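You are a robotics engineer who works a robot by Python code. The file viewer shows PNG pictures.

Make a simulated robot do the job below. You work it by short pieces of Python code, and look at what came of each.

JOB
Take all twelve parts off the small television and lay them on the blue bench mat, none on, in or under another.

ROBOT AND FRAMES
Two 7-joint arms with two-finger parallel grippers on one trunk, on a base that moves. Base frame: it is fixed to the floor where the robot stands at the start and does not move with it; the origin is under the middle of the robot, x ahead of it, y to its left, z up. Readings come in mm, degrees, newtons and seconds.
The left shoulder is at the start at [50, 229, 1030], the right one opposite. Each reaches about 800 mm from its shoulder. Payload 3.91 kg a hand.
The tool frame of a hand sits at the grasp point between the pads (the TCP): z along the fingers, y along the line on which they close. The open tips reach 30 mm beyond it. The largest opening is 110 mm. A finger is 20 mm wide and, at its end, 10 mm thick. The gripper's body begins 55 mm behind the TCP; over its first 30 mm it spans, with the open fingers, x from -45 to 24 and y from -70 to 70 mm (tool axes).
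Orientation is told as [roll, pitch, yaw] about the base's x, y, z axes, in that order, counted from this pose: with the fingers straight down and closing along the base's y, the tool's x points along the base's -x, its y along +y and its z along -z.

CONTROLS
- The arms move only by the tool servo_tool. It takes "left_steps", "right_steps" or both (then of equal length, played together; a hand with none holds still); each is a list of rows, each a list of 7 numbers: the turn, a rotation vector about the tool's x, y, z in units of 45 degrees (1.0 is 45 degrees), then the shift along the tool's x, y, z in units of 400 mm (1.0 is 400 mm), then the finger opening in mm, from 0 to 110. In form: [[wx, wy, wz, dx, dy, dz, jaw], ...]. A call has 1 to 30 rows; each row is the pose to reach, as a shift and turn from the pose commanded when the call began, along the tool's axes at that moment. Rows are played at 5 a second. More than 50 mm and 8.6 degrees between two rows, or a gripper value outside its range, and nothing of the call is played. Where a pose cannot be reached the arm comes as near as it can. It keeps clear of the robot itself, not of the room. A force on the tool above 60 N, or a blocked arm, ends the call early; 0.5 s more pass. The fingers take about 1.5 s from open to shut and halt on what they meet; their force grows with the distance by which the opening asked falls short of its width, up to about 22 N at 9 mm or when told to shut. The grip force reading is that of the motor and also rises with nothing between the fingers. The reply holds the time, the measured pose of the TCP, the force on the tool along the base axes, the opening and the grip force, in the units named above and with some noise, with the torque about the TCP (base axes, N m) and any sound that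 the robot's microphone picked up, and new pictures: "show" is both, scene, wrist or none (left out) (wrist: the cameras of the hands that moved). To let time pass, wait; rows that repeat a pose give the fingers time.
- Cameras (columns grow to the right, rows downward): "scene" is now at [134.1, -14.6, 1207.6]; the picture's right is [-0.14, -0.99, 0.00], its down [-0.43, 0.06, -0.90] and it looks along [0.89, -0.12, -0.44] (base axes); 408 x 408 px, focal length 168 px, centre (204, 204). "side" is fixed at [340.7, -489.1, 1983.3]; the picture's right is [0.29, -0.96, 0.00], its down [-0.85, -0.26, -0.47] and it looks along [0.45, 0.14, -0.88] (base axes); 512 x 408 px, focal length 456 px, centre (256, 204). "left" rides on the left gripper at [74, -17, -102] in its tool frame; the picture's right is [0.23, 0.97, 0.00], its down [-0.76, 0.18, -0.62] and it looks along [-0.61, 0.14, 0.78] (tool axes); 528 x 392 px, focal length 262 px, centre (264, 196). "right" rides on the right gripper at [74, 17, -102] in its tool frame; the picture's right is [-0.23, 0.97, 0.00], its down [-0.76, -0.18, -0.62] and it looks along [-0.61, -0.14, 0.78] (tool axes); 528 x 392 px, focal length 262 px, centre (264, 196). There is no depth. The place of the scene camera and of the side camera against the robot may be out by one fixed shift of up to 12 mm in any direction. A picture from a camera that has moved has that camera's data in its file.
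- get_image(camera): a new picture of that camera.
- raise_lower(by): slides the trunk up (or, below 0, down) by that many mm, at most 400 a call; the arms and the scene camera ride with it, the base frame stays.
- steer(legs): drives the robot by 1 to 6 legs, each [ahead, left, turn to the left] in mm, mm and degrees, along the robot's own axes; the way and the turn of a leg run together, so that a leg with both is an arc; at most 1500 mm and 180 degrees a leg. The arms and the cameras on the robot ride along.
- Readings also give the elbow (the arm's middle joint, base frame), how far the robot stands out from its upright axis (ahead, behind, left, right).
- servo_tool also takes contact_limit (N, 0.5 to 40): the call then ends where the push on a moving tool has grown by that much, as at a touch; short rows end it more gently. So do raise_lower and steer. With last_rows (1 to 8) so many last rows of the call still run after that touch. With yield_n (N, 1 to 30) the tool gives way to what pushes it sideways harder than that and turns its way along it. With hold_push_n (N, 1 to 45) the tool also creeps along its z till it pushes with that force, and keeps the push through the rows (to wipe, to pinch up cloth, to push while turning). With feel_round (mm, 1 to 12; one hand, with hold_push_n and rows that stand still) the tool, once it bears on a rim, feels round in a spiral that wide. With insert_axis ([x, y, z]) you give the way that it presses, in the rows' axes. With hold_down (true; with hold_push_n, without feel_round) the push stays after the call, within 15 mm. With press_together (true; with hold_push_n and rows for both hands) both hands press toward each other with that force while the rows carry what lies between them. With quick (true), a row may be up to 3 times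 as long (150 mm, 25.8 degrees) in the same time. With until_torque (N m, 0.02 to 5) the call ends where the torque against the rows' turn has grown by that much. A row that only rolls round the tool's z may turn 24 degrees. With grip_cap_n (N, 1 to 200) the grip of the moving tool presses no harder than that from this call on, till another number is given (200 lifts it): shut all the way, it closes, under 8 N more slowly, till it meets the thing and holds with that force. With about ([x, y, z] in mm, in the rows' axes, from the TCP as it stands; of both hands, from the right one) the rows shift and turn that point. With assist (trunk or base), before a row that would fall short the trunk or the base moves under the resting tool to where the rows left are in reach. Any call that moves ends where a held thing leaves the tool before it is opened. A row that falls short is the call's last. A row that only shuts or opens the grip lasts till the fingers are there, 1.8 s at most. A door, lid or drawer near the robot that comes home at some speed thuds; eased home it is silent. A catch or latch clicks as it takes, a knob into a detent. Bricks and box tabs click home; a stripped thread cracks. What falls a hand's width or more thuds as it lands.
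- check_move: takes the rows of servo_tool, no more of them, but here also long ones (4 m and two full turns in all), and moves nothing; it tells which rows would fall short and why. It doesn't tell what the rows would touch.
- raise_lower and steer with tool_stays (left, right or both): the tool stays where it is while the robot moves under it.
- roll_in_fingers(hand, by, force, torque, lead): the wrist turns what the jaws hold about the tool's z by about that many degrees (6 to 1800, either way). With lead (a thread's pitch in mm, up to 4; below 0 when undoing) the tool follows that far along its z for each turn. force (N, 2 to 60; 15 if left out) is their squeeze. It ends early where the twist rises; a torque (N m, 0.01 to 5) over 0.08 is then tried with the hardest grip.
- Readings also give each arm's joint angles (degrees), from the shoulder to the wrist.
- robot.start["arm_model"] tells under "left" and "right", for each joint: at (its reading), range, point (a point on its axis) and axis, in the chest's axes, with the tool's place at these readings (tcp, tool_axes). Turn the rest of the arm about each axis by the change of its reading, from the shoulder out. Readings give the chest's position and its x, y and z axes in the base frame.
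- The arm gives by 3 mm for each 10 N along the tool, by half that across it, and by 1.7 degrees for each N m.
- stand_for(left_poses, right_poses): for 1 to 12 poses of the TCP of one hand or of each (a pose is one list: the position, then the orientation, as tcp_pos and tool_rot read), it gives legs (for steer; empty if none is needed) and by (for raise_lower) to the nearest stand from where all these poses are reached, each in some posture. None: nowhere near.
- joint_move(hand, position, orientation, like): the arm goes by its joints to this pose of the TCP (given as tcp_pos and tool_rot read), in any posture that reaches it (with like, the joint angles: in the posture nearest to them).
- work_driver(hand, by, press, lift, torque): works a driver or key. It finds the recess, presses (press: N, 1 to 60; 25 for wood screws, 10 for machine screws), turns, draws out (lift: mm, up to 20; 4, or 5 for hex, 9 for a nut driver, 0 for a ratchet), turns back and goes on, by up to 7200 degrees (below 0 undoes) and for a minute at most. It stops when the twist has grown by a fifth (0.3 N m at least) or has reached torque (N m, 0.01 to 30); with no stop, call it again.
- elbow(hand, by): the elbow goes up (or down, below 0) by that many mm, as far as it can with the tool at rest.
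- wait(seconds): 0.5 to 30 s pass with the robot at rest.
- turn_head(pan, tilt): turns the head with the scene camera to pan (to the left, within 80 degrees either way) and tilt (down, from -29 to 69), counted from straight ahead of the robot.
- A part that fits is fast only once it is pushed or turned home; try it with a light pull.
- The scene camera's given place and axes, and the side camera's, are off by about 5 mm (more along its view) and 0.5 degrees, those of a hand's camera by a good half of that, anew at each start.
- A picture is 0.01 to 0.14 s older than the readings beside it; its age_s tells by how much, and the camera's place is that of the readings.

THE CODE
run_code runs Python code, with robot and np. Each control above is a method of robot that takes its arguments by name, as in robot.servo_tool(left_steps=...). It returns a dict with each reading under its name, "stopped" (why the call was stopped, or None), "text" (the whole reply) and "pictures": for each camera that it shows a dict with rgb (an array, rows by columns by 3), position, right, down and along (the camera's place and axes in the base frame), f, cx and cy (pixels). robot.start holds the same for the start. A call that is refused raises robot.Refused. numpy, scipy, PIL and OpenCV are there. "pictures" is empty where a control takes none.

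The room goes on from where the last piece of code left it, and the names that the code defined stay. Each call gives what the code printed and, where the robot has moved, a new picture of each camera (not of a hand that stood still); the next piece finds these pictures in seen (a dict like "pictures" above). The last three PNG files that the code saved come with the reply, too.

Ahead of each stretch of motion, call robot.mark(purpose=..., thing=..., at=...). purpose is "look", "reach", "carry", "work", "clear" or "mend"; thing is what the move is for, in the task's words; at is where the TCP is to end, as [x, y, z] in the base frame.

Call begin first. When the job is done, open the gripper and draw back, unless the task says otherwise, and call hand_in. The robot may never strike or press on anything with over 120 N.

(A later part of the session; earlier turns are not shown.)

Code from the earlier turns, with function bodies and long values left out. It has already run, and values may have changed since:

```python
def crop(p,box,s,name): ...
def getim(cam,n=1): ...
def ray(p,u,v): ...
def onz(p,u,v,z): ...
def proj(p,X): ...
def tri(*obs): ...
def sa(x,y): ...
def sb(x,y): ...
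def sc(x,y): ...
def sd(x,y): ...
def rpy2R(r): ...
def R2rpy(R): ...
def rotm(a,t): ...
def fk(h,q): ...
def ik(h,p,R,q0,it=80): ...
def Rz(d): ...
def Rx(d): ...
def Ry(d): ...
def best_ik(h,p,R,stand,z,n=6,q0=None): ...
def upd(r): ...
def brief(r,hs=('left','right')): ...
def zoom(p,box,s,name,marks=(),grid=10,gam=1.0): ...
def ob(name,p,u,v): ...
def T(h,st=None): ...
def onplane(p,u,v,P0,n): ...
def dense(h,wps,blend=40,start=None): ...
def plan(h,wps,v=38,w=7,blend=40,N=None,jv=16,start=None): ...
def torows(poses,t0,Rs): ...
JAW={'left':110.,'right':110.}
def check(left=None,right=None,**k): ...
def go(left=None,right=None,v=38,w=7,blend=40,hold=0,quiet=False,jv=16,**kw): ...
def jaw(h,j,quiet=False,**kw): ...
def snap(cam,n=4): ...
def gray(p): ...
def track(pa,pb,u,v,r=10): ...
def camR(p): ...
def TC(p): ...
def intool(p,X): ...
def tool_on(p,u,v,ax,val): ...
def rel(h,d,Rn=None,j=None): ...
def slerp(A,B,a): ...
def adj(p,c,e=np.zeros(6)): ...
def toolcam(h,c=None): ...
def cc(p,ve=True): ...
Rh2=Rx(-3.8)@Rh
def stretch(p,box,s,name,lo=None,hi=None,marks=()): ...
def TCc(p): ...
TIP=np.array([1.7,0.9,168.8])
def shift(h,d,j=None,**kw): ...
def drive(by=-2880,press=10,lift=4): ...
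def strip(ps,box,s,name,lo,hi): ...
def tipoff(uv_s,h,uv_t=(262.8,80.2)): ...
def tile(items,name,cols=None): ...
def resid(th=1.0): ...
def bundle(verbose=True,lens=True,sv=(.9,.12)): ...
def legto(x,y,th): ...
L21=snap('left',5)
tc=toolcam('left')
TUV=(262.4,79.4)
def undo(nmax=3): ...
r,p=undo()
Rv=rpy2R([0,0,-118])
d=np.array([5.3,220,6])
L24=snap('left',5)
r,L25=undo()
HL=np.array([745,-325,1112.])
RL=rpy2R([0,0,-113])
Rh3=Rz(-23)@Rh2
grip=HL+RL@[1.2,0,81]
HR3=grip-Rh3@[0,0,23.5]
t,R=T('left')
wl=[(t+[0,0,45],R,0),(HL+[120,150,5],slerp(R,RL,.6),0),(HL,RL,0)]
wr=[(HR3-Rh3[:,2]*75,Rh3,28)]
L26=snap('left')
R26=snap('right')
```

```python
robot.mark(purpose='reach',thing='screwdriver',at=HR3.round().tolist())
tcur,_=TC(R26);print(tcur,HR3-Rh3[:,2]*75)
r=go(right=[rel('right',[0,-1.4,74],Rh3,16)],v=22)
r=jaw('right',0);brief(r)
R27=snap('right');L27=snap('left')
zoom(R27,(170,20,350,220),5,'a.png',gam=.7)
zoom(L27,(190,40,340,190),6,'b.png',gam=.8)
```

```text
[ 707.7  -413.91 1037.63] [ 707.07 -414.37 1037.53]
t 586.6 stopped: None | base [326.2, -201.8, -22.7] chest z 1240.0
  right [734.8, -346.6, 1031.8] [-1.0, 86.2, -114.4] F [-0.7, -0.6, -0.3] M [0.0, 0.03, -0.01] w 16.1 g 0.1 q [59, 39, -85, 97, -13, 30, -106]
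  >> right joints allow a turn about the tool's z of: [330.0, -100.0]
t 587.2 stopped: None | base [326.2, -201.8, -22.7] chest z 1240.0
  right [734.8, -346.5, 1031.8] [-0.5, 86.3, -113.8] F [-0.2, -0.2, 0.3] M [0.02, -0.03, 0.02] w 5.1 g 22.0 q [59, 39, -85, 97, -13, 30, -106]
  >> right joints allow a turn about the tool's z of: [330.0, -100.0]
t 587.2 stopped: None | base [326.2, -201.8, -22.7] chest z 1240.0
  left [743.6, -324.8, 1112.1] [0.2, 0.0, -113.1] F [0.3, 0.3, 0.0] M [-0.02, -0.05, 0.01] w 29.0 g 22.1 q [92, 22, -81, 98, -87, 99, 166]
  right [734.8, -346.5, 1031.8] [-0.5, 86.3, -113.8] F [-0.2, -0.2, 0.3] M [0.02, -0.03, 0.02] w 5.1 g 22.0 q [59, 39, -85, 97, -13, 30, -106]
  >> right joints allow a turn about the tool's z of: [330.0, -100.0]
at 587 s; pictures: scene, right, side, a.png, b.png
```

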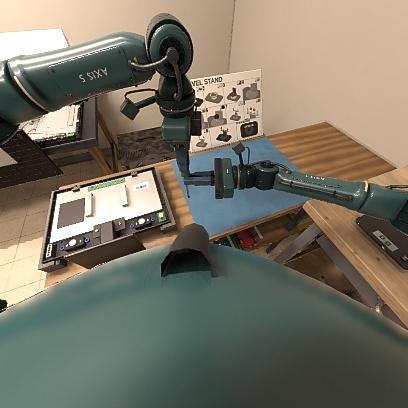

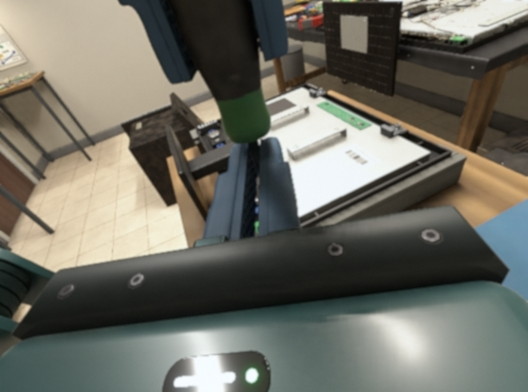

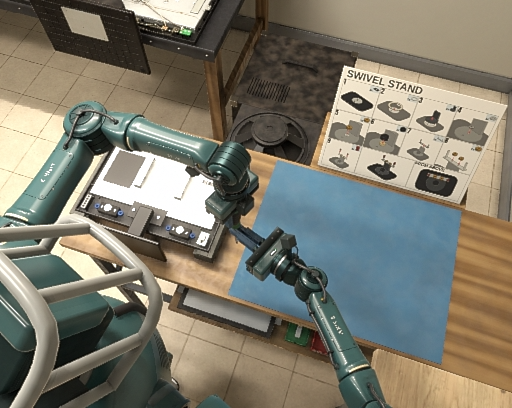

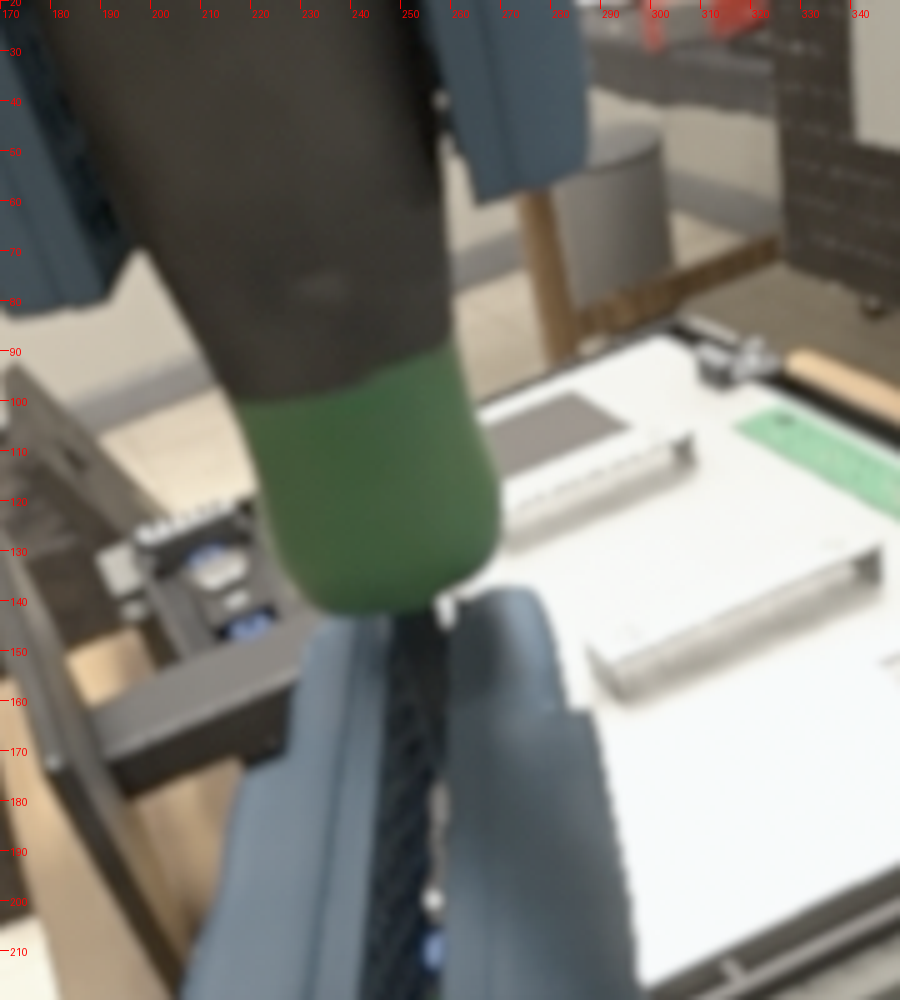

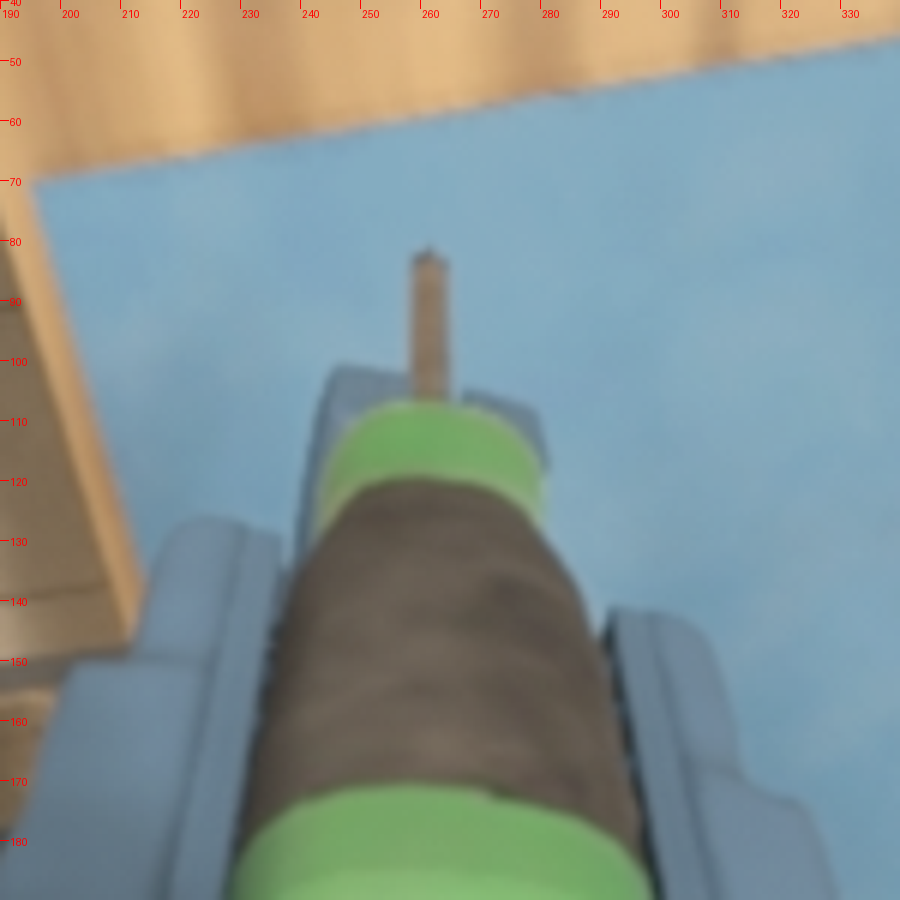

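```python
print([onz(tc,*uv,72) for uv in [(252,101.5),(271,105.5)]],onz(tc,261.5,81,168.8),onz(tc,261.6,122.5,58))
print(TC(L27)[0],TC(R27)[0],intool(R27,TC(L27)[0]+TC(L27)[1]@[0.5,-0.5,81]))
print('mat corner',onz(cc(L26),195.3,69.3,822),onz(cc(L26),340,46.5,822),onz(cc(L21),411.5,64.3,822))
Rd=rpy2R([0,0,-2])
HD=np.array([850,-302,854.])
t,R=T('right')
wr=[([790,-335,1010],slerp(R,Rd,.45),0),(HD+[0,-3,70],Rd,0),(HD+[0,0,10],Rd,0)]
pl=plan('right',wr,blend=40)
print(np.array([np.r_[p+Rr@[-88,0,30],p+Rr@[120,0,16]] for p,Rr,j in pl])[::2])
c=check(right=wr[:-1]+[(HD,Rd,0)])
```

```text
[array([11.86, -9.08, 72.  ]), array([12.11,  3.95, 72.  ])] [  0.73  -0.49 168.8 ] [ 4.77 -0.84 58.  ]
[ 743.64 -324.99 1112.64] [ 733.76 -346.8  1033.17] [ 0.1   0.28 24.41]
mat corner [ 649.8  -325.43  822.  ] [ 847.94 -332.46  822.  ] [1086.28 -336.92  822.  ]
[[ 746.12 -325.12  941.32  744.02 -322.58 1149.76]
 [ 760.5  -332.08  936.45  741.51 -306.81 1142.51]
 [ 780.63 -340.15  932.22  736.57 -289.59 1129.61]
 [ 802.05 -346.51  929.72  730.53 -276.5  1112.6 ]
 [ 824.07 -350.19  927.05  724.21 -267.64 1090.37]
 [ 846.11 -350.73  923.66  718.58 -263.25 1063.46]
 [ 867.57 -347.82  918.9   714.59 -263.26 1032.51]
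 [ 887.96 -341.4   912.57  713.12 -267.48  998.76]
 [ 907.02 -332.12  906.3   715.14 -275.97  965.34]
 [ 924.39 -320.12  896.68  721.2  -287.88  930.35]
 [ 937.95 -306.53  863.22  730.07 -299.27  877.22]
 [ 937.95 -305.07  834.    730.07 -297.81  848.  ]]
check: right hand would fall short: row 19, 20, 21, 22, 23 (row 19: the arm would meet the other arm; short by 9.0 mm and 4.0 degrees; no clear posture reaches the last pose from here; it does with the base 100.0 mm ahead and 0.0 to the left; it does with the tool turned by [21.0, -22.0, 0.0] degrees about the base axes; with assist the robot looks for a place from which the rows are in reach)
at 587 s; pictures: scene, side
```

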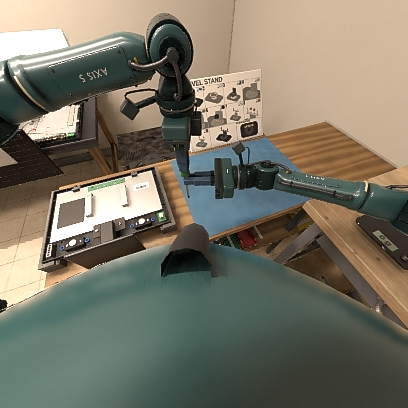

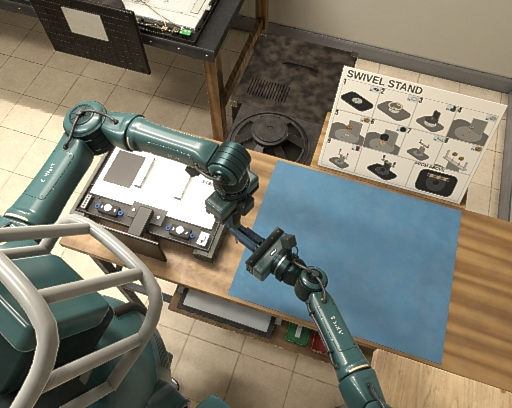

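```python
robot.mark(purpose='clear',thing='screwdriver',at=[745,-325,1195])
r=jaw('left',50,quiet=True)
r=shift('left',[0,0,80],50,v=30)
RA=rpy2R([0,0,178.6])
t,R=T('right');tl,Rl=T('left')
wl=[([850,-130,1185],slerp(Rl,RA,.6),35),([1017,50,1075],RA,20)]
wr=[(t+[3,0,0],R,0),([795,-335,1020],slerp(R,Rd,.45),0),(HD+[0,-2,166],Rd,0)]
c=check(left=wl,right=wr,blend=60)
```

```text
t 589.7 stopped: None | base [326.2, -201.8, -22.7] chest z 1234.0
  left [744.3, -323.8, 1191.6] [0.2, 0.0, -113.1] F [0.2, 0.4, 0.1] M [0.02, -0.04, -0.02] w 50.1 g 0.0 q [110, 22, -88, 93, -71, 98, 163]
  >> left joints allow a turn about the tool's z of: [330.0, -10.0]
check: every row is in reach
at 590 s; pictures: scene, left, side
```

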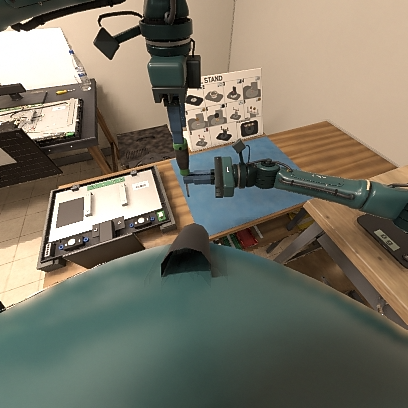

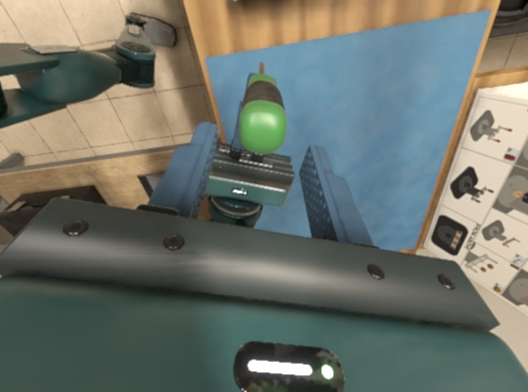

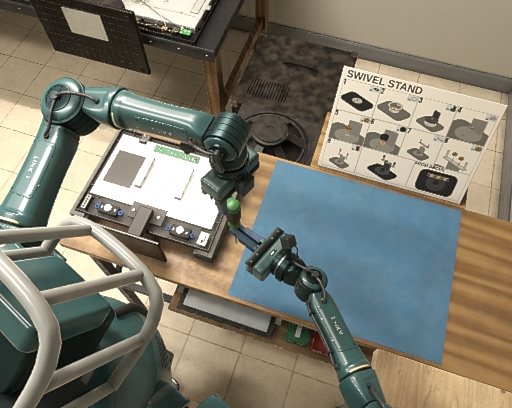

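```python
wl=[([850,-130,1205],slerp(Rl,RA,.6),35),([1017,50,1075],RA,20)]
N=max(len(plan('left',wl,blend=60)),len(plan('right',wr,blend=60)))
A=plan('left',wl,blend=60,N=N);B=plan('right',wr,blend=60,N=N)
dm=[round(float(np.linalg.norm((a[0]+a[1]@[0,0,30])-(b[0]+b[1]@[120,0,16])))) for a,b in zip(A,B)];dz=[round(float((a[0][2]-30)-(b[0]+b[1]@[120,0,16])[2])) for a,b in zip(A,B)]
print(dm,dz)
assert min(dz[:6])>=8
robot.mark(purpose='carry',thing='screwdriver',at=HD.tolist())
r=go(left=wl,right=wr,blend=60)
L28=snap('left')
r=upd(robot.raise_lower(by=-100));brief(r)
R29=snap('right');L29=snap('left')
c=check(right=[(HD,Rd,0)])
zoom(cc(L29),(200,30,330,160),8,'a.png',gam=.9,marks=[[1017.3,51,883]])
```

```text
[12, 20, 36, 56, 77, 100, 123, 148, 173, 198, 222, 245, 268, 291, 315, 339, 363, 387, 412, 435, 449, 454] [12, 14, 19, 26, 33, 41, 50, 59, 67, 71, 73, 73, 70, 67, 65, 62, 58, 54, 50, 45, 42, 41]
t 594.7 stopped: None | base [326.2, -201.8, -22.7] chest z 1239.6
  left [1016.2, 48.0, 1076.6] [0.0, 0.0, 178.6] F [-1.1, -0.4, -0.2] M [-0.02, -0.01, -0.03] w 21.0 g 0.1 q [93, 55, -89, 55, -90, 93, 21]
  right [850.8, -302.7, 1020.4] [-0.2, 0.4, -2.1] F [0.2, -0.4, -0.3] M [0.0, -0.01, -0.03] w 5.1 g 22.3 q [97, -17, -115, 42, -65, 78, -146]
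  >> left joints allow a turn about the tool's z of: [190.0, -150.0]
  >> right joints allow a turn about the tool's z of: [320.0, -20.0]
t 596.5 stopped: None | base [326.2, -201.8, -22.7] chest z 1137.4
  left [1017.4, 48.4, 978.0] [0.0, 0.1, 178.6] F [0.3, -0.6, 1.0] M [-0.01, 0.02, -0.01] w 21.0 g 0.2 q [94, 55, -91, 55, -90, 93, 21]
  right [851.1, -301.6, 920.3] [-0.4, -0.1, -2.2] F [-0.6, -0.3, 0.9] M [0.01, -0.02, -0.03] w 5.1 g 22.0 q [97, -17, -115, 43, -65, 78, -145]
check: every row is in reach
at 597 s; pictures: scene, right, left, side, a.png
```

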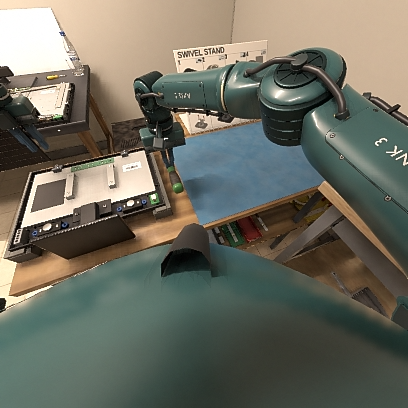

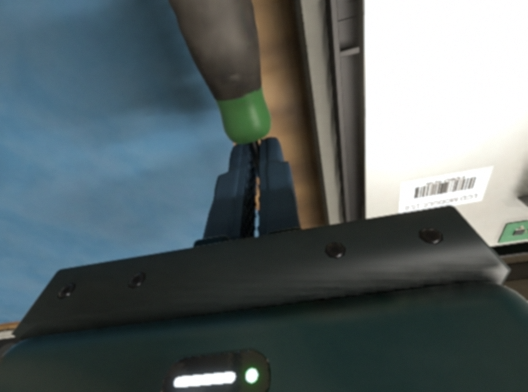

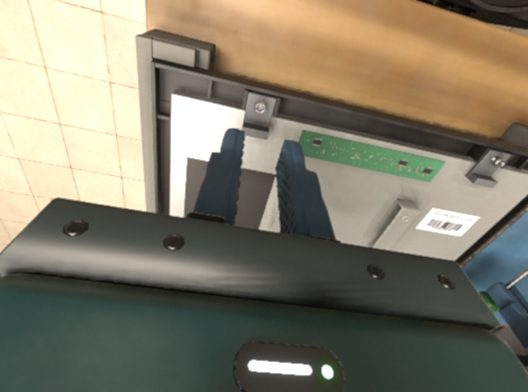

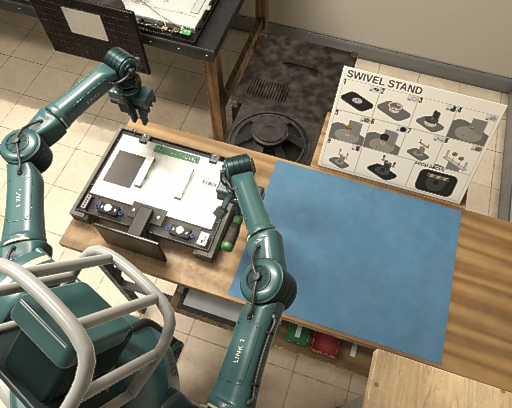

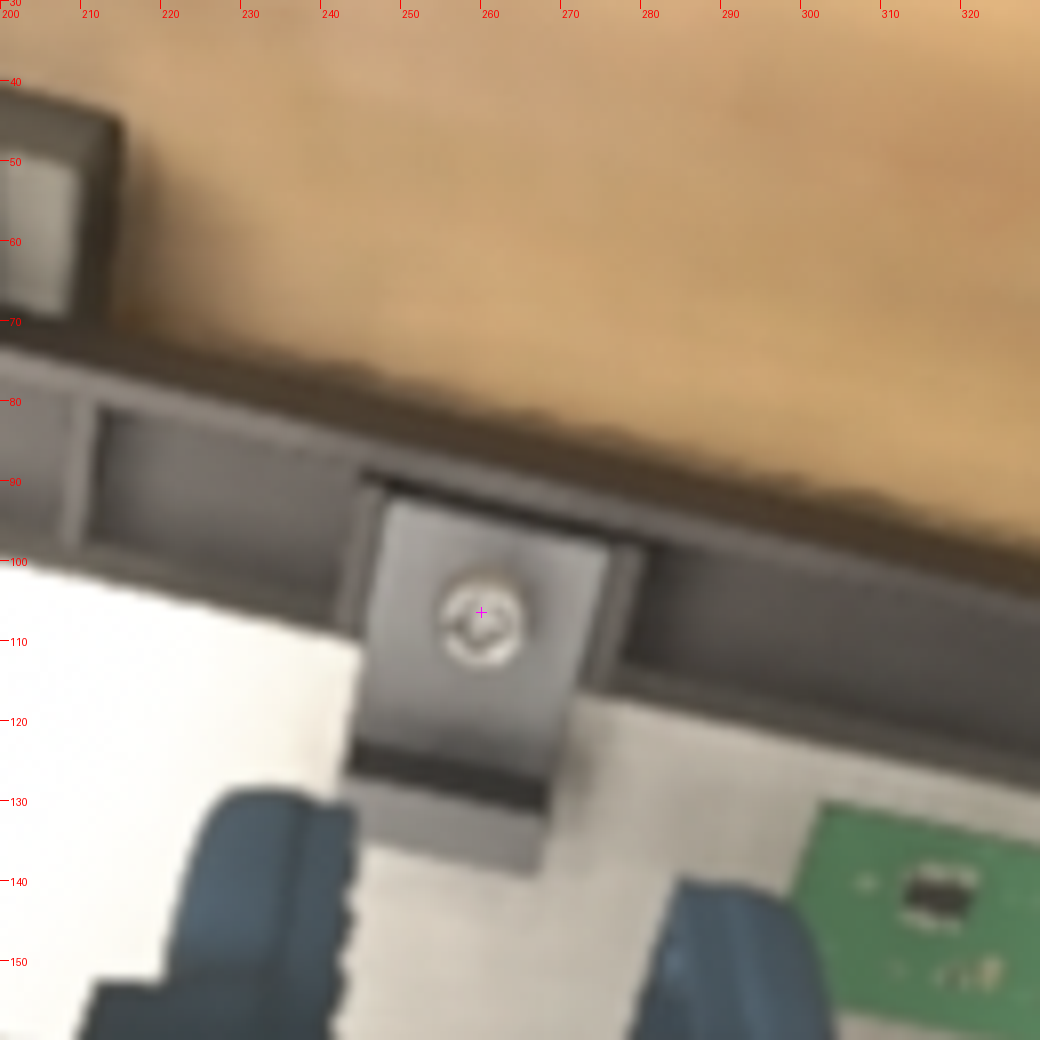

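```python
r=go(right=[([851,-300,864],Rd,0)],v=22,quiet=True)
r=shift('right',[0,0,-14],0,v=3,contact_limit=2.5)
R30=snap('right');zoom(R30,(150,0,380,240),4,'a.png',gam=0.7)
```

```text
t 599.9 stopped: stopped in row 6 (right hand): the force on the tool changed by as much as was asked; the commanded pose now lies on the row's line, as far along as the tool got | base [326.2, -201.8, -22.7] chest z 1137.3
  right [851.1, -300.0, 856.8] [0.2, 0.1, -1.8] F [0.1, 1.0, 0.6] M [0.0, 0.02, -0.01] w 5.0 g 22.5 q [90, -19, -117, 38, -68, 73, -147]
  >> right joints allow a turn about the tool's z of: [320.0, -20.0]
  >> stopped in row 6 (right hand): the force on the tool changed by as much as was asked; the commanded pose now lies on the row's line, as far along as the tool got
at 600 s; pictures: scene, right, side, a.png
```

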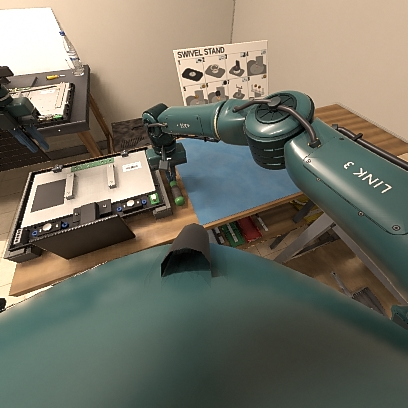

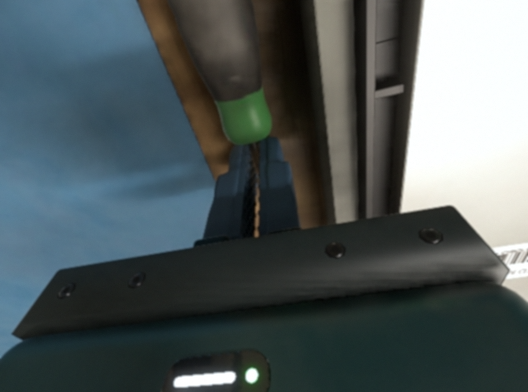

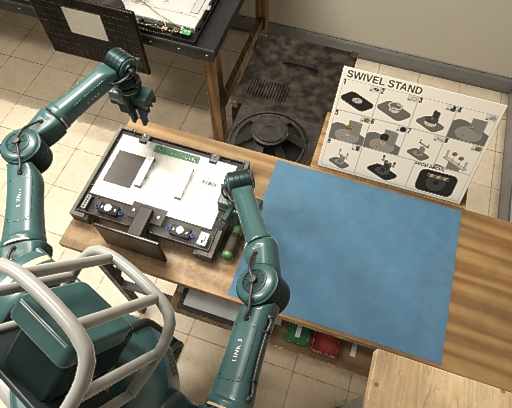

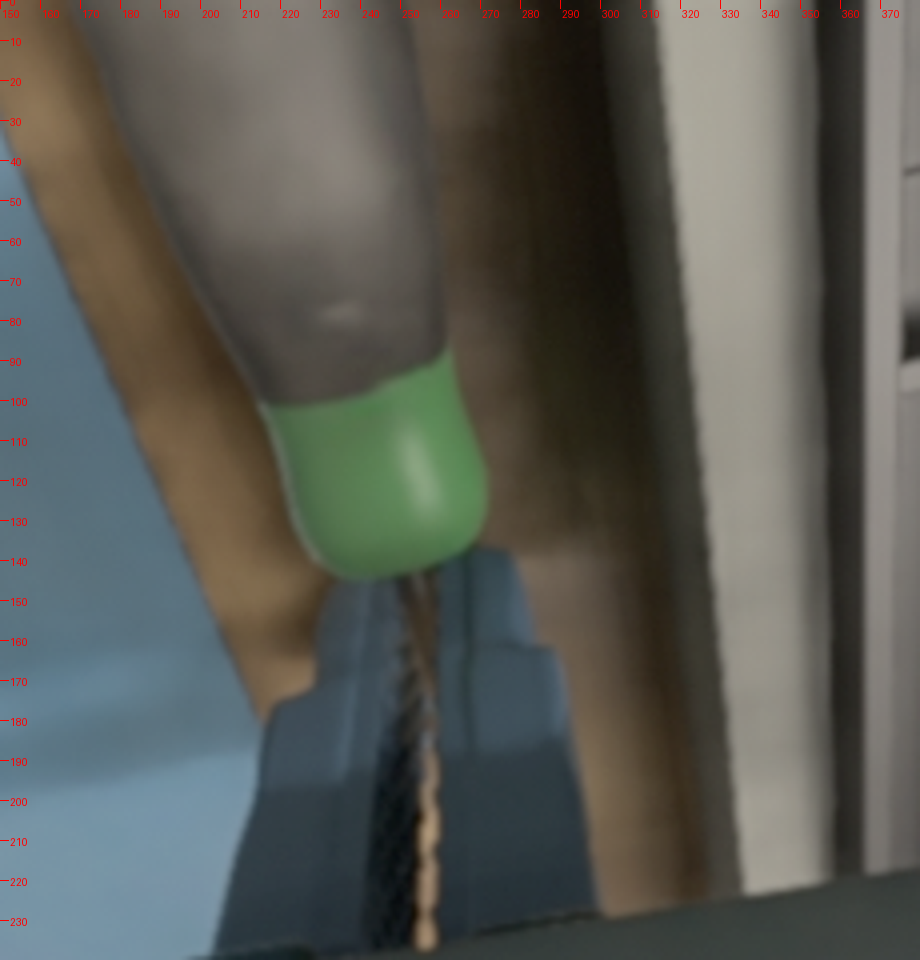

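```python
robot.mark(purpose='clear',thing='screwdriver',at=[600,-650,1010])
r=jaw('right',17,quiet=True)
t,R=T('right');Rk=rpy2R([0,0,-124])
wr=[(t+[-3,0,75],R,17),([740,-450,990],slerp(R,Rk,.5),20),([600,-650,1010],Rk,20)]
c=check(right=wr)
if 'every row' in c['text']: r=go(right=wr,blend=[30,80,0])
S31=snap('side');zoom(S31,(55,110,275,280),5,'a.png')
```

```text
check: every row is in reach
t 605.3 stopped: None | base [326.2, -201.8, -22.7] chest z 1137.3
  right [599.7, -648.7, 1010.0] [0.0, -0.2, -124.1] F [0.5, 0.4, 0.0] M [0.02, -0.01, -0.01] w 19.8 g 0.1 q [128, 61, -126, 109, -74, 83, -37]
  >> right joints allow a turn about the tool's z of: [210.0, -130.0]
at 605 s; pictures: scene, right, side, a.png
```

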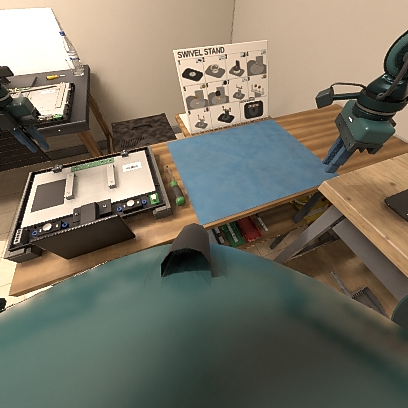

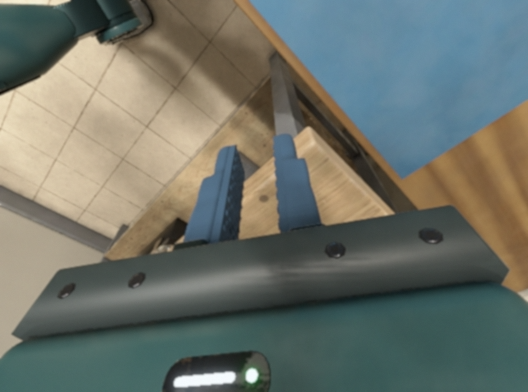

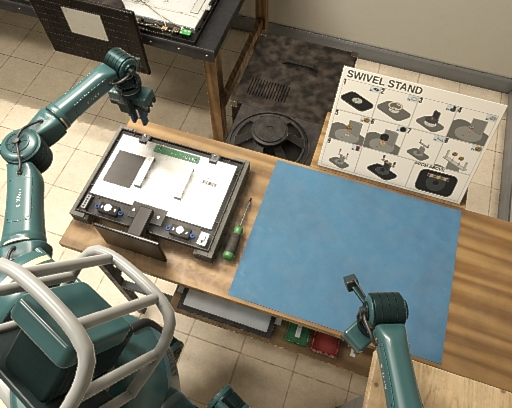

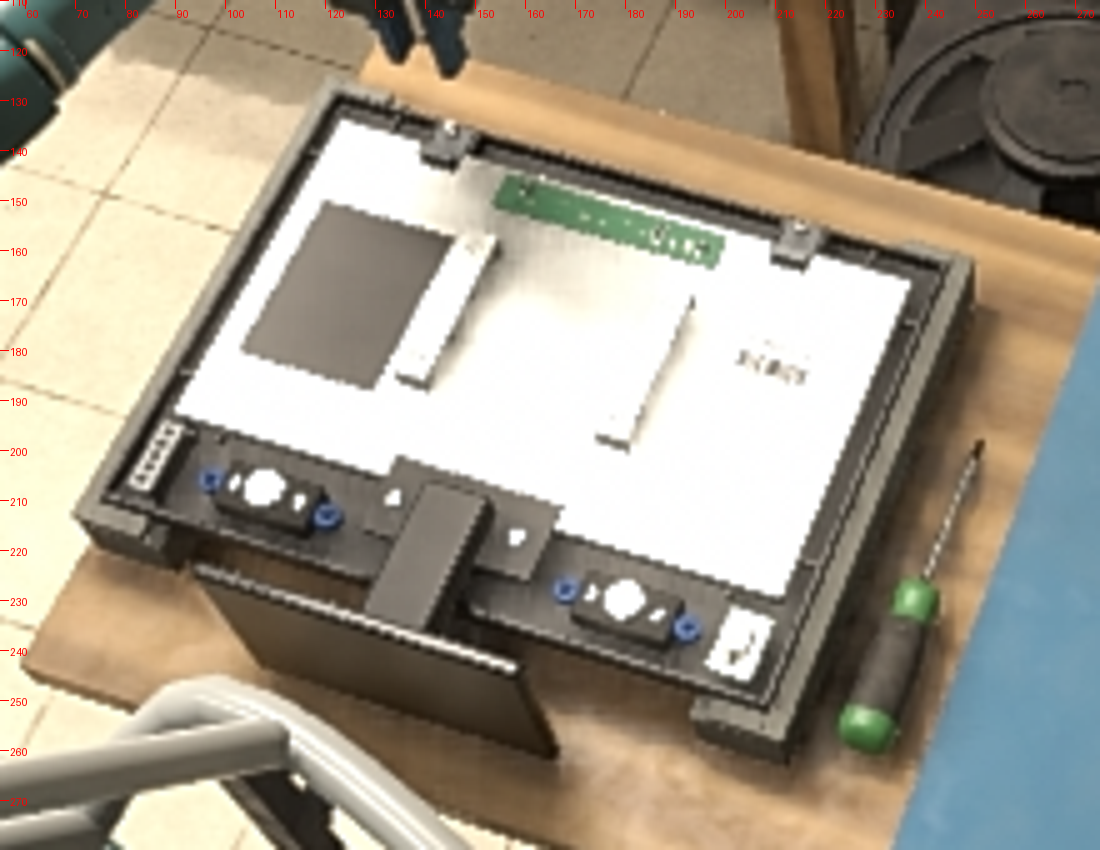

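```python
def locate(p,uv,z):
    X=onz(cc(p),*uv,z);return X,intool(p,X)
def aim(h,p,X,Rn=None,j=None):
    # waypoint that brings the camera-derived TCP of picture p to X
    return (T(h)[0]+np.array(X)-TC(p)[0],T(h)[1] if Rn is None else Rn,j)
L29=snap('left')
X,xt=locate(L29,(260.3,108.1),882);print(X,xt)
robot.mark(purpose='reach',thing='clip screw (left)',at=[1017,51,907])
r=go(left=[aim('left',L29,[X[0],X[1],924],RA,17)],v=20)
L32=snap('left')
zoom(cc(L32),(210,90,320,200),9,'a.png',gam=.8,marks=[X])
```

```text
[1016.3    50.55  882.  ] [ 1.06 -1.17 93.49]
t 606.8 stopped: None | base [326.2, -201.8, -22.7] chest z 1137.3
  left [1017.0, 50.9, 925.3] [0.0, -0.1, 178.6] F [0.4, 0.5, -0.3] M [0.01, -0.03, 0.02] w 17.7 g 0.0 q [88, 55, -91, 54, -89, 87, 20]
  >> left joints allow a turn about the tool's z of: [190.0, -150.0]
at 607 s; pictures: scene, left, side, a.png
```

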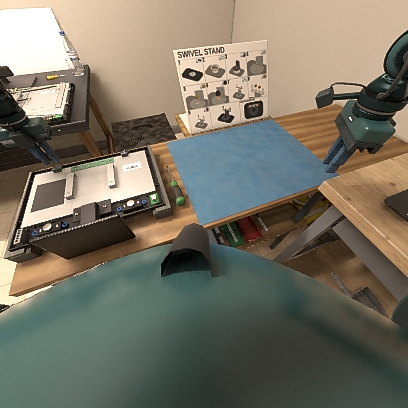

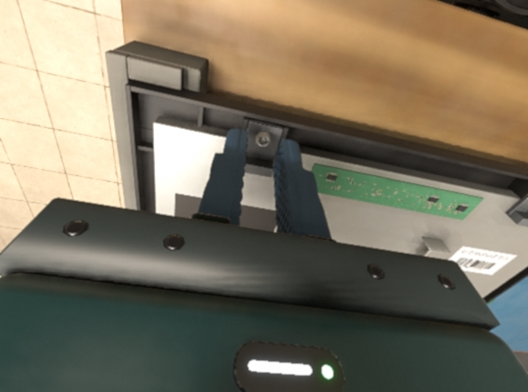

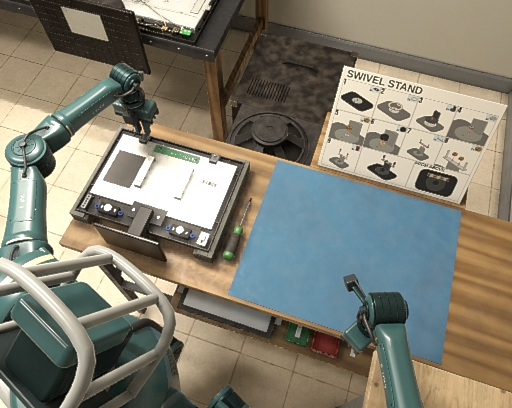

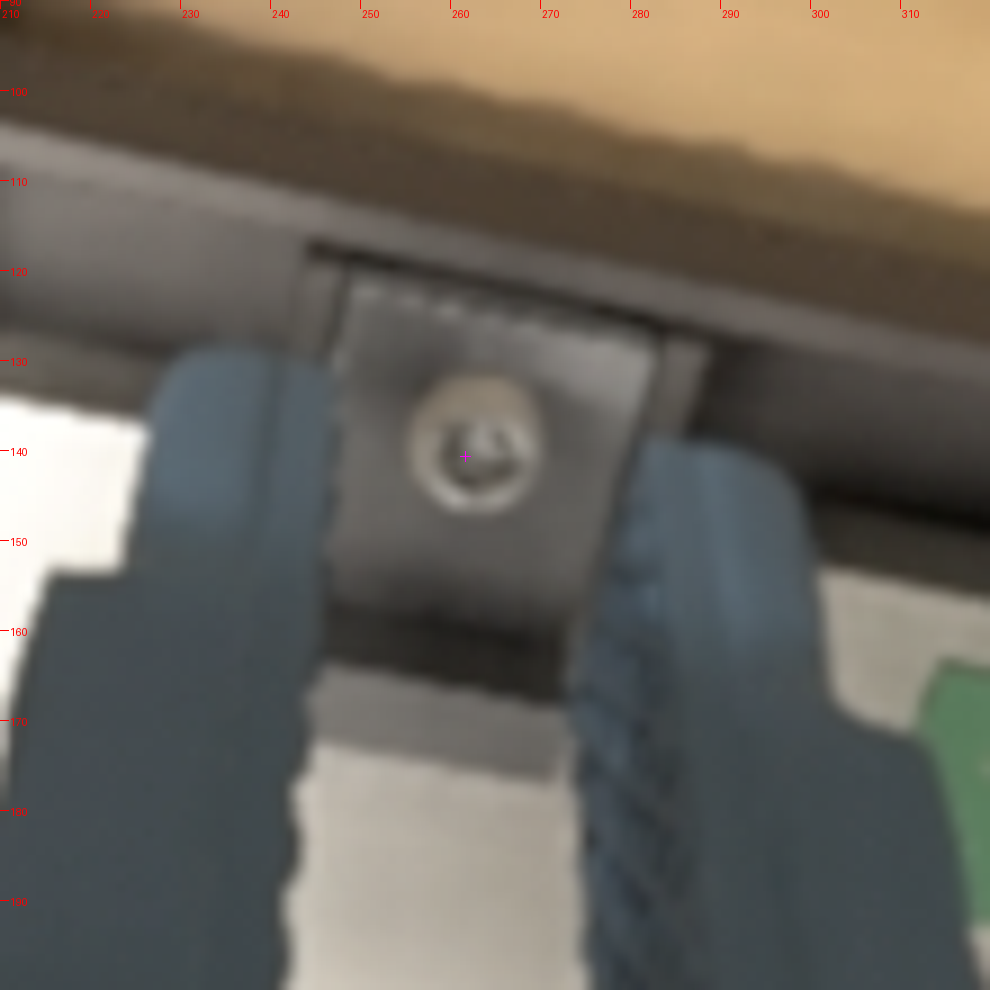

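```python
X,e=tri((cc(L29),260.3,108.1),(cc(L32),263,140.8));print(X,e)
X,xt=locate(L32,(263,140.8),882);print(X,xt)
def touchdown(h,d,back=1.0,step=3,lim=2.5,j=None,dxy=(0,0)):
    # rows along the tool z by d mm with a touch limit; ease back after a touch
    j=JAW[h] if j is None else j
    n=max(2,int(np.ceil(d/step)))
    rows=[[0,0,0,dxy[0]*min(1,2*k/n)/400,dxy[1]*min(1,2*k/n)/400,d*k/n/400,j] for k in range(1,n+1)]
    kw={}
    if back: rows.append([0,0,0,dxy[0]/400,dxy[1]/400,(d-back)/400,j]);kw['last_rows']=1
    r=upd(robot.servo_tool(**{h+'_steps':rows},contact_limit=lim,**kw));JAW[h]=j;brief(r,(h,));return r
r=touchdown('left',21,back=1.0,dxy=(xt[0],xt[1]))
L33=snap('left');print(TC(L33)[0])
zoom(cc(L33),(210,110,320,220),9,'a.png',gam=.7,marks=[X])
```

```text
[1016.73   50.23  882.87] [0.4, 0.4]
[1016.41   49.76  882.  ] [-0.7   1.34 43.75]
t 608.8 stopped: None | base [326.2, -201.8, -22.7] chest z 1137.3
  left [1017.8, 48.3, 906.1] [0.0, 0.0, 178.6] F [-0.8, 0.3, 0.0] M [-0.02, 0.02, 0.0] w 17.7 g 0.0 q [86, 55, -91, 54, -89, 85, 20]
  >> left joints allow a turn about the tool's z of: [190.0, -150.0]
[1017.56   48.57  905.82]
at 609 s; pictures: scene, left, side, a.png
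```

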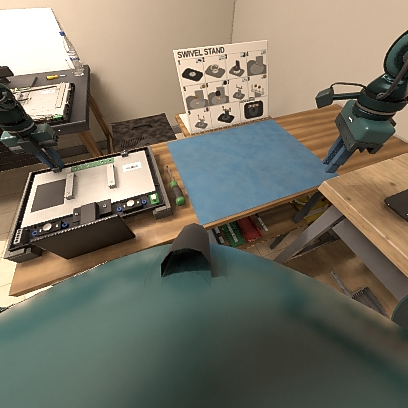

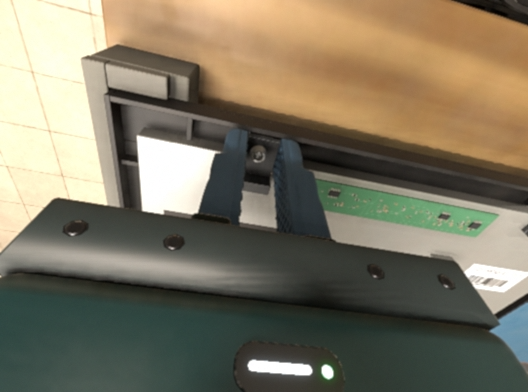

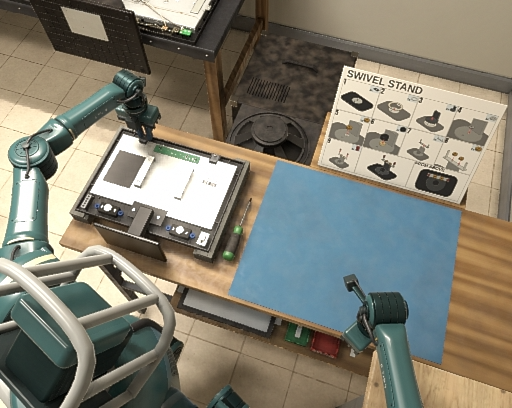

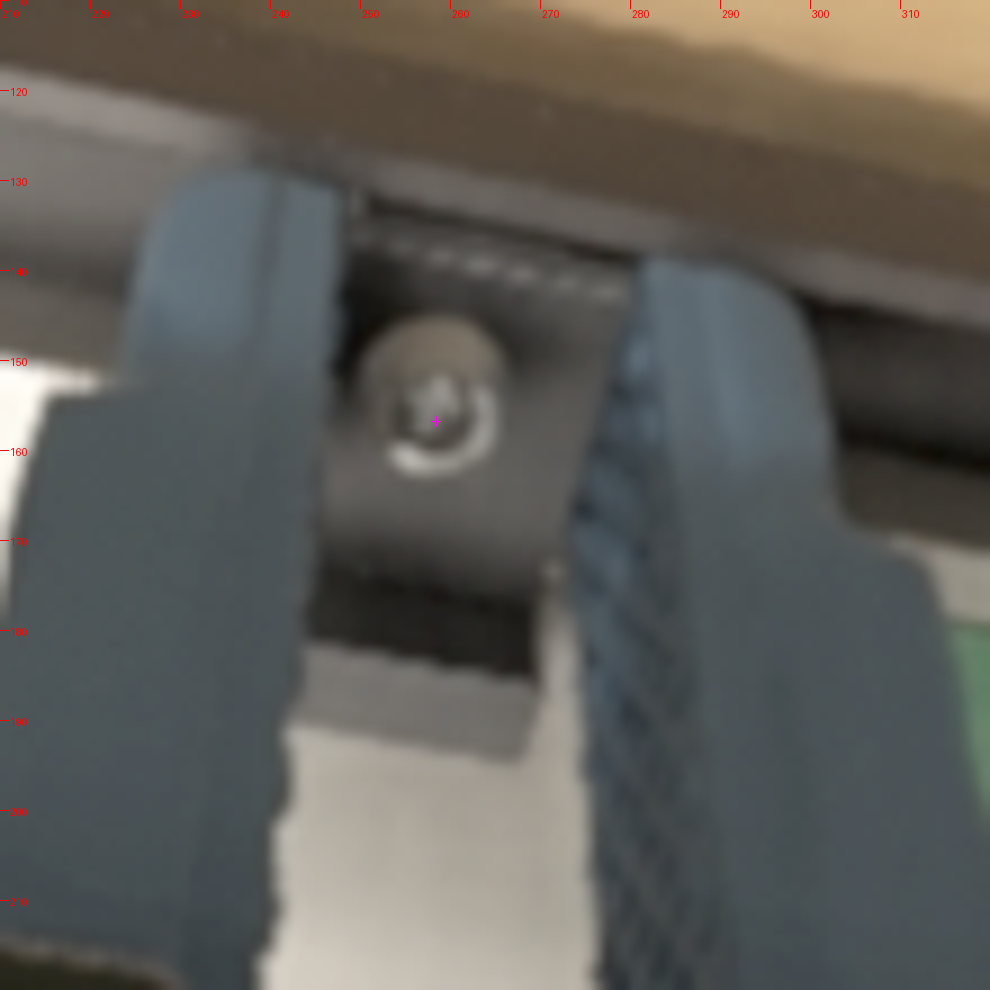

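```python
X,e=tri((cc(L29),260.3,108.1),(cc(L32),263,140.8),(cc(L33),258.2,155.5));print(X,e,intool(L33,X))
X,e=tri((cc(L25),261.7,81),(cc(L33),258.2,155.5));print(X,e,intool(L33,X))
for z in (22,24,26,28): print(onz(tc,258.2,155.5,z))
print('fingers',onz(tc,248,130.5,30),onz(tc,281,138.3,30),onz(tc,273,168,30))
print('clip corner',tri((cc(L29),276.2,98.2),(cc(L32),282.7,127.8),(cc(L25),269.3,91.5)),tri((cc(L29),248.3,91.7),(cc(L32),248.5,121),(cc(L25),269.3,68.7)))
print('tab corner',tri((cc(L29),267.3,139.5),(cc(L32),271.7,177),(cc(L33),268,194.6),(cc(L25),237.3,92.3)))
```

```text
[1015.24   49.89  879.07] [0.5, 0.5, 0.3] [-2.23 -1.24 26.77]
[1016.26   50.28  880.07] [0.4, 0.4] [-1.22 -1.65 25.75]
[ 0.75 -1.7  22.  ]
[-0.38 -1.49 24.  ]
[-1.5  -1.27 26.  ]
[-2.63 -1.06 28.  ]
fingers [10.22 -9.58 30.  ] [ 9.78  9.24 30.  ] [-10.17   9.7   30.  ]
clip corner (array([1024.38,   39.36,  875.99]), [0.4, 0.5, 0.1]) (array([1023.77,   60.87,  873.86]), [0.6, 0.4, 0.2])
tab corner (array([991.99,  39.41, 883.03]), [0.6, 0.7, 0.4, 0.5])
at 609 s; pictures: none, as the robot has not moved
```

```python
def grip(h,dy=0,dx=0,cap=200,j=0,dz=0):
    rows=[[0,0,0,dx/400,dy/400,dz/400,JAW[h]]] if (abs(dy)+abs(dx)+abs(dz))>0 else []
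    rows.append([0,0,0,dx/400,dy/400,dz/400,j])
    r=upd(robot.servo_tool(**{h+'_steps':rows},grip_cap_n=cap));JAW[h]=j;brief(r,(h,));return r
r=grip('left',dy=-1.3,dx=-1,cap=12)
robot.mark(purpose='carry',thing='clip screw (left)',at=[870,-375,860])
r=go(left=[rel('left',[0,0,-20])],v=4,contact_limit=7)
L34=snap('left')
zoom(cc(L34),(210,100,320,210),9,'a.png',gam=.7)
```

```text
t 609.7 stopped: None | base [326.2, -201.8, -22.7] chest z 1137.3
  left [1015.8, 48.7, 905.0] [-0.1, 0.1, 178.6] F [0.1, 0.1, 0.2] M [0.0, 0.0, -0.02] w 8.0 g 15.4 q [86, 55, -91, 55, -89, 85, 21]
  >> left joints allow a turn about the tool's z of: [190.0, -150.0]
t 611.5 stopped: None | base [326.2, -201.8, -22.7] chest z 1137.3
  left [1014.6, 48.2, 923.9] [-0.1, 0.0, 178.6] F [0.0, 0.8, -0.9] M [0.01, 0.02, -0.04] w 8.0 g 15.5 q [88, 56, -91, 56, -90, 87, 21]
  >> left joints allow a turn about the tool's z of: [190.0, -150.0]
at 612 s; pictures: scene, left, side, a.png
```

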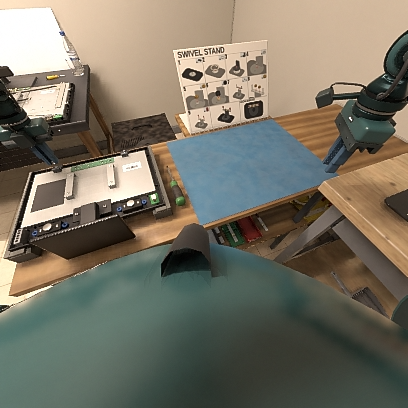

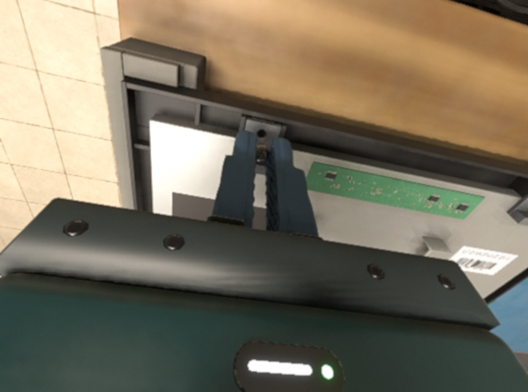

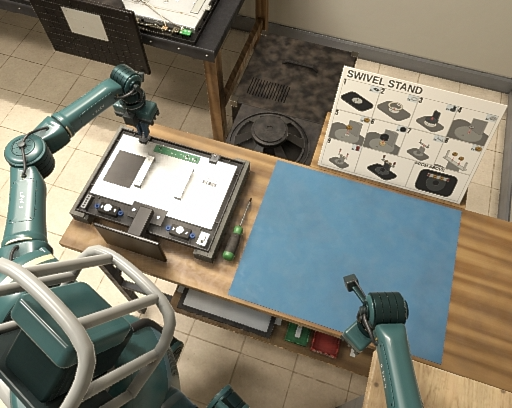

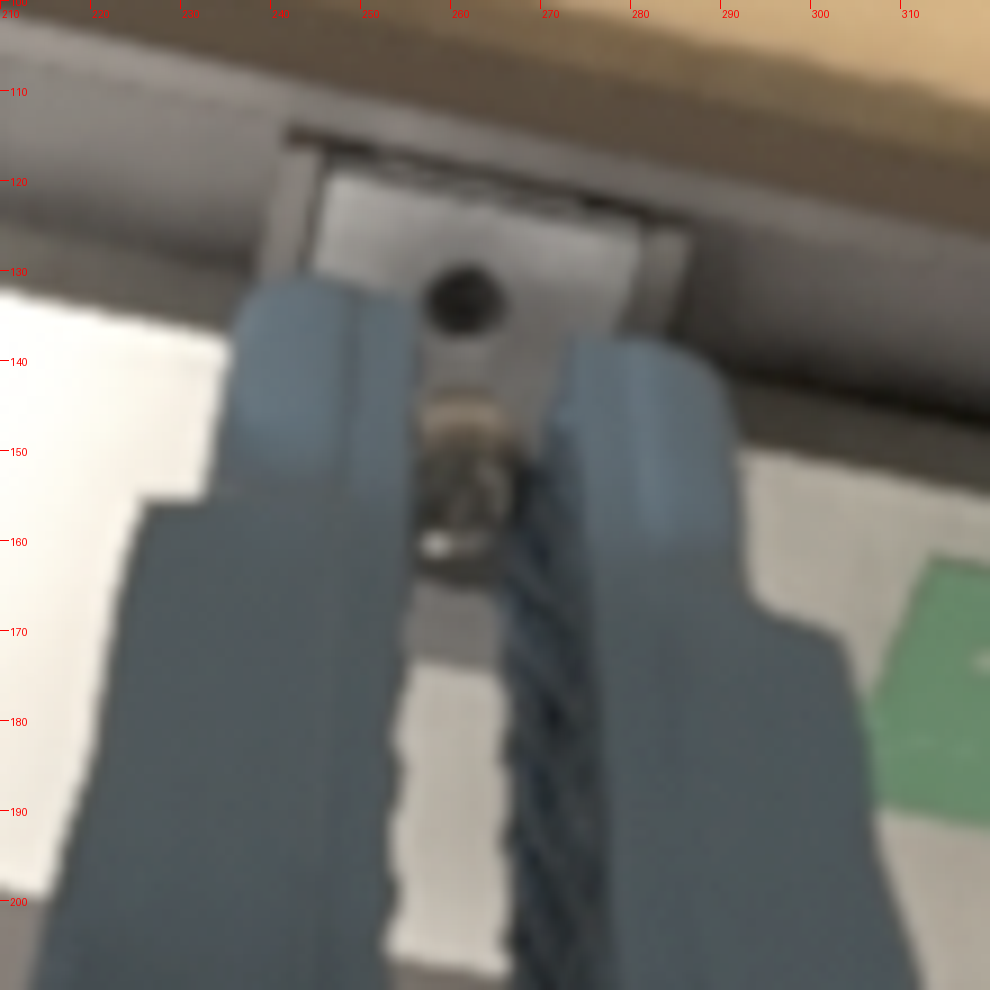

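```python
t,R=T('left')
wl=[(t+[-10,-25,35],RA,0),([868,-345,950],RA,0),([862,-370,868],RA,0)]
c=check(left=wl)
r=go(left=wl,blend=[25,60,0])
r=touchdown('left',16,back=0.5)
L35=snap('left');print(TC(L35)[0])
zoom(cc(L35),(210,100,320,210),9,'a.png',gam=.7)
```

```text
check: every row is in reach
t 615.1 stopped: None | base [326.2, -201.8, -22.7] chest z 1142.5
  left [861.3, -368.8, 870.1] [0.2, -0.1, 178.6] F [-0.5, -0.5, 0.2] M [0.01, 0.01, 0.02] w 8.0 g 15.5 q [82, 11, -92, 61, -95, 83, 72]
  >> left joints allow a turn about the tool's z of: [240.0, -100.0]
t 617.1 stopped: stopped in row 7 (left hand): the force on the tool changed by as much as was asked; the commanded pose now lies on the row's line, as far along as the tool got | base [326.2, -201.8, -22.7] chest z 1142.5
  left [863.0, -368.6, 855.7] [0.2, -0.1, 178.6] F [-0.3, 0.9, 2.2] M [0.02, -0.03, 0.0] w 8.0 g 15.6 q [81, 10, -93, 60, -96, 81, 71]
  >> left joints allow a turn about the tool's z of: [240.0, -100.0]
  >> stopped in row 7 (left hand): the force on the tool changed by as much as was asked; the commanded pose now lies on the row's line, as far along as the tool got
[ 862.83 -369.41  856.26]
at 617 s; pictures: scene, left, side, a.png
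```

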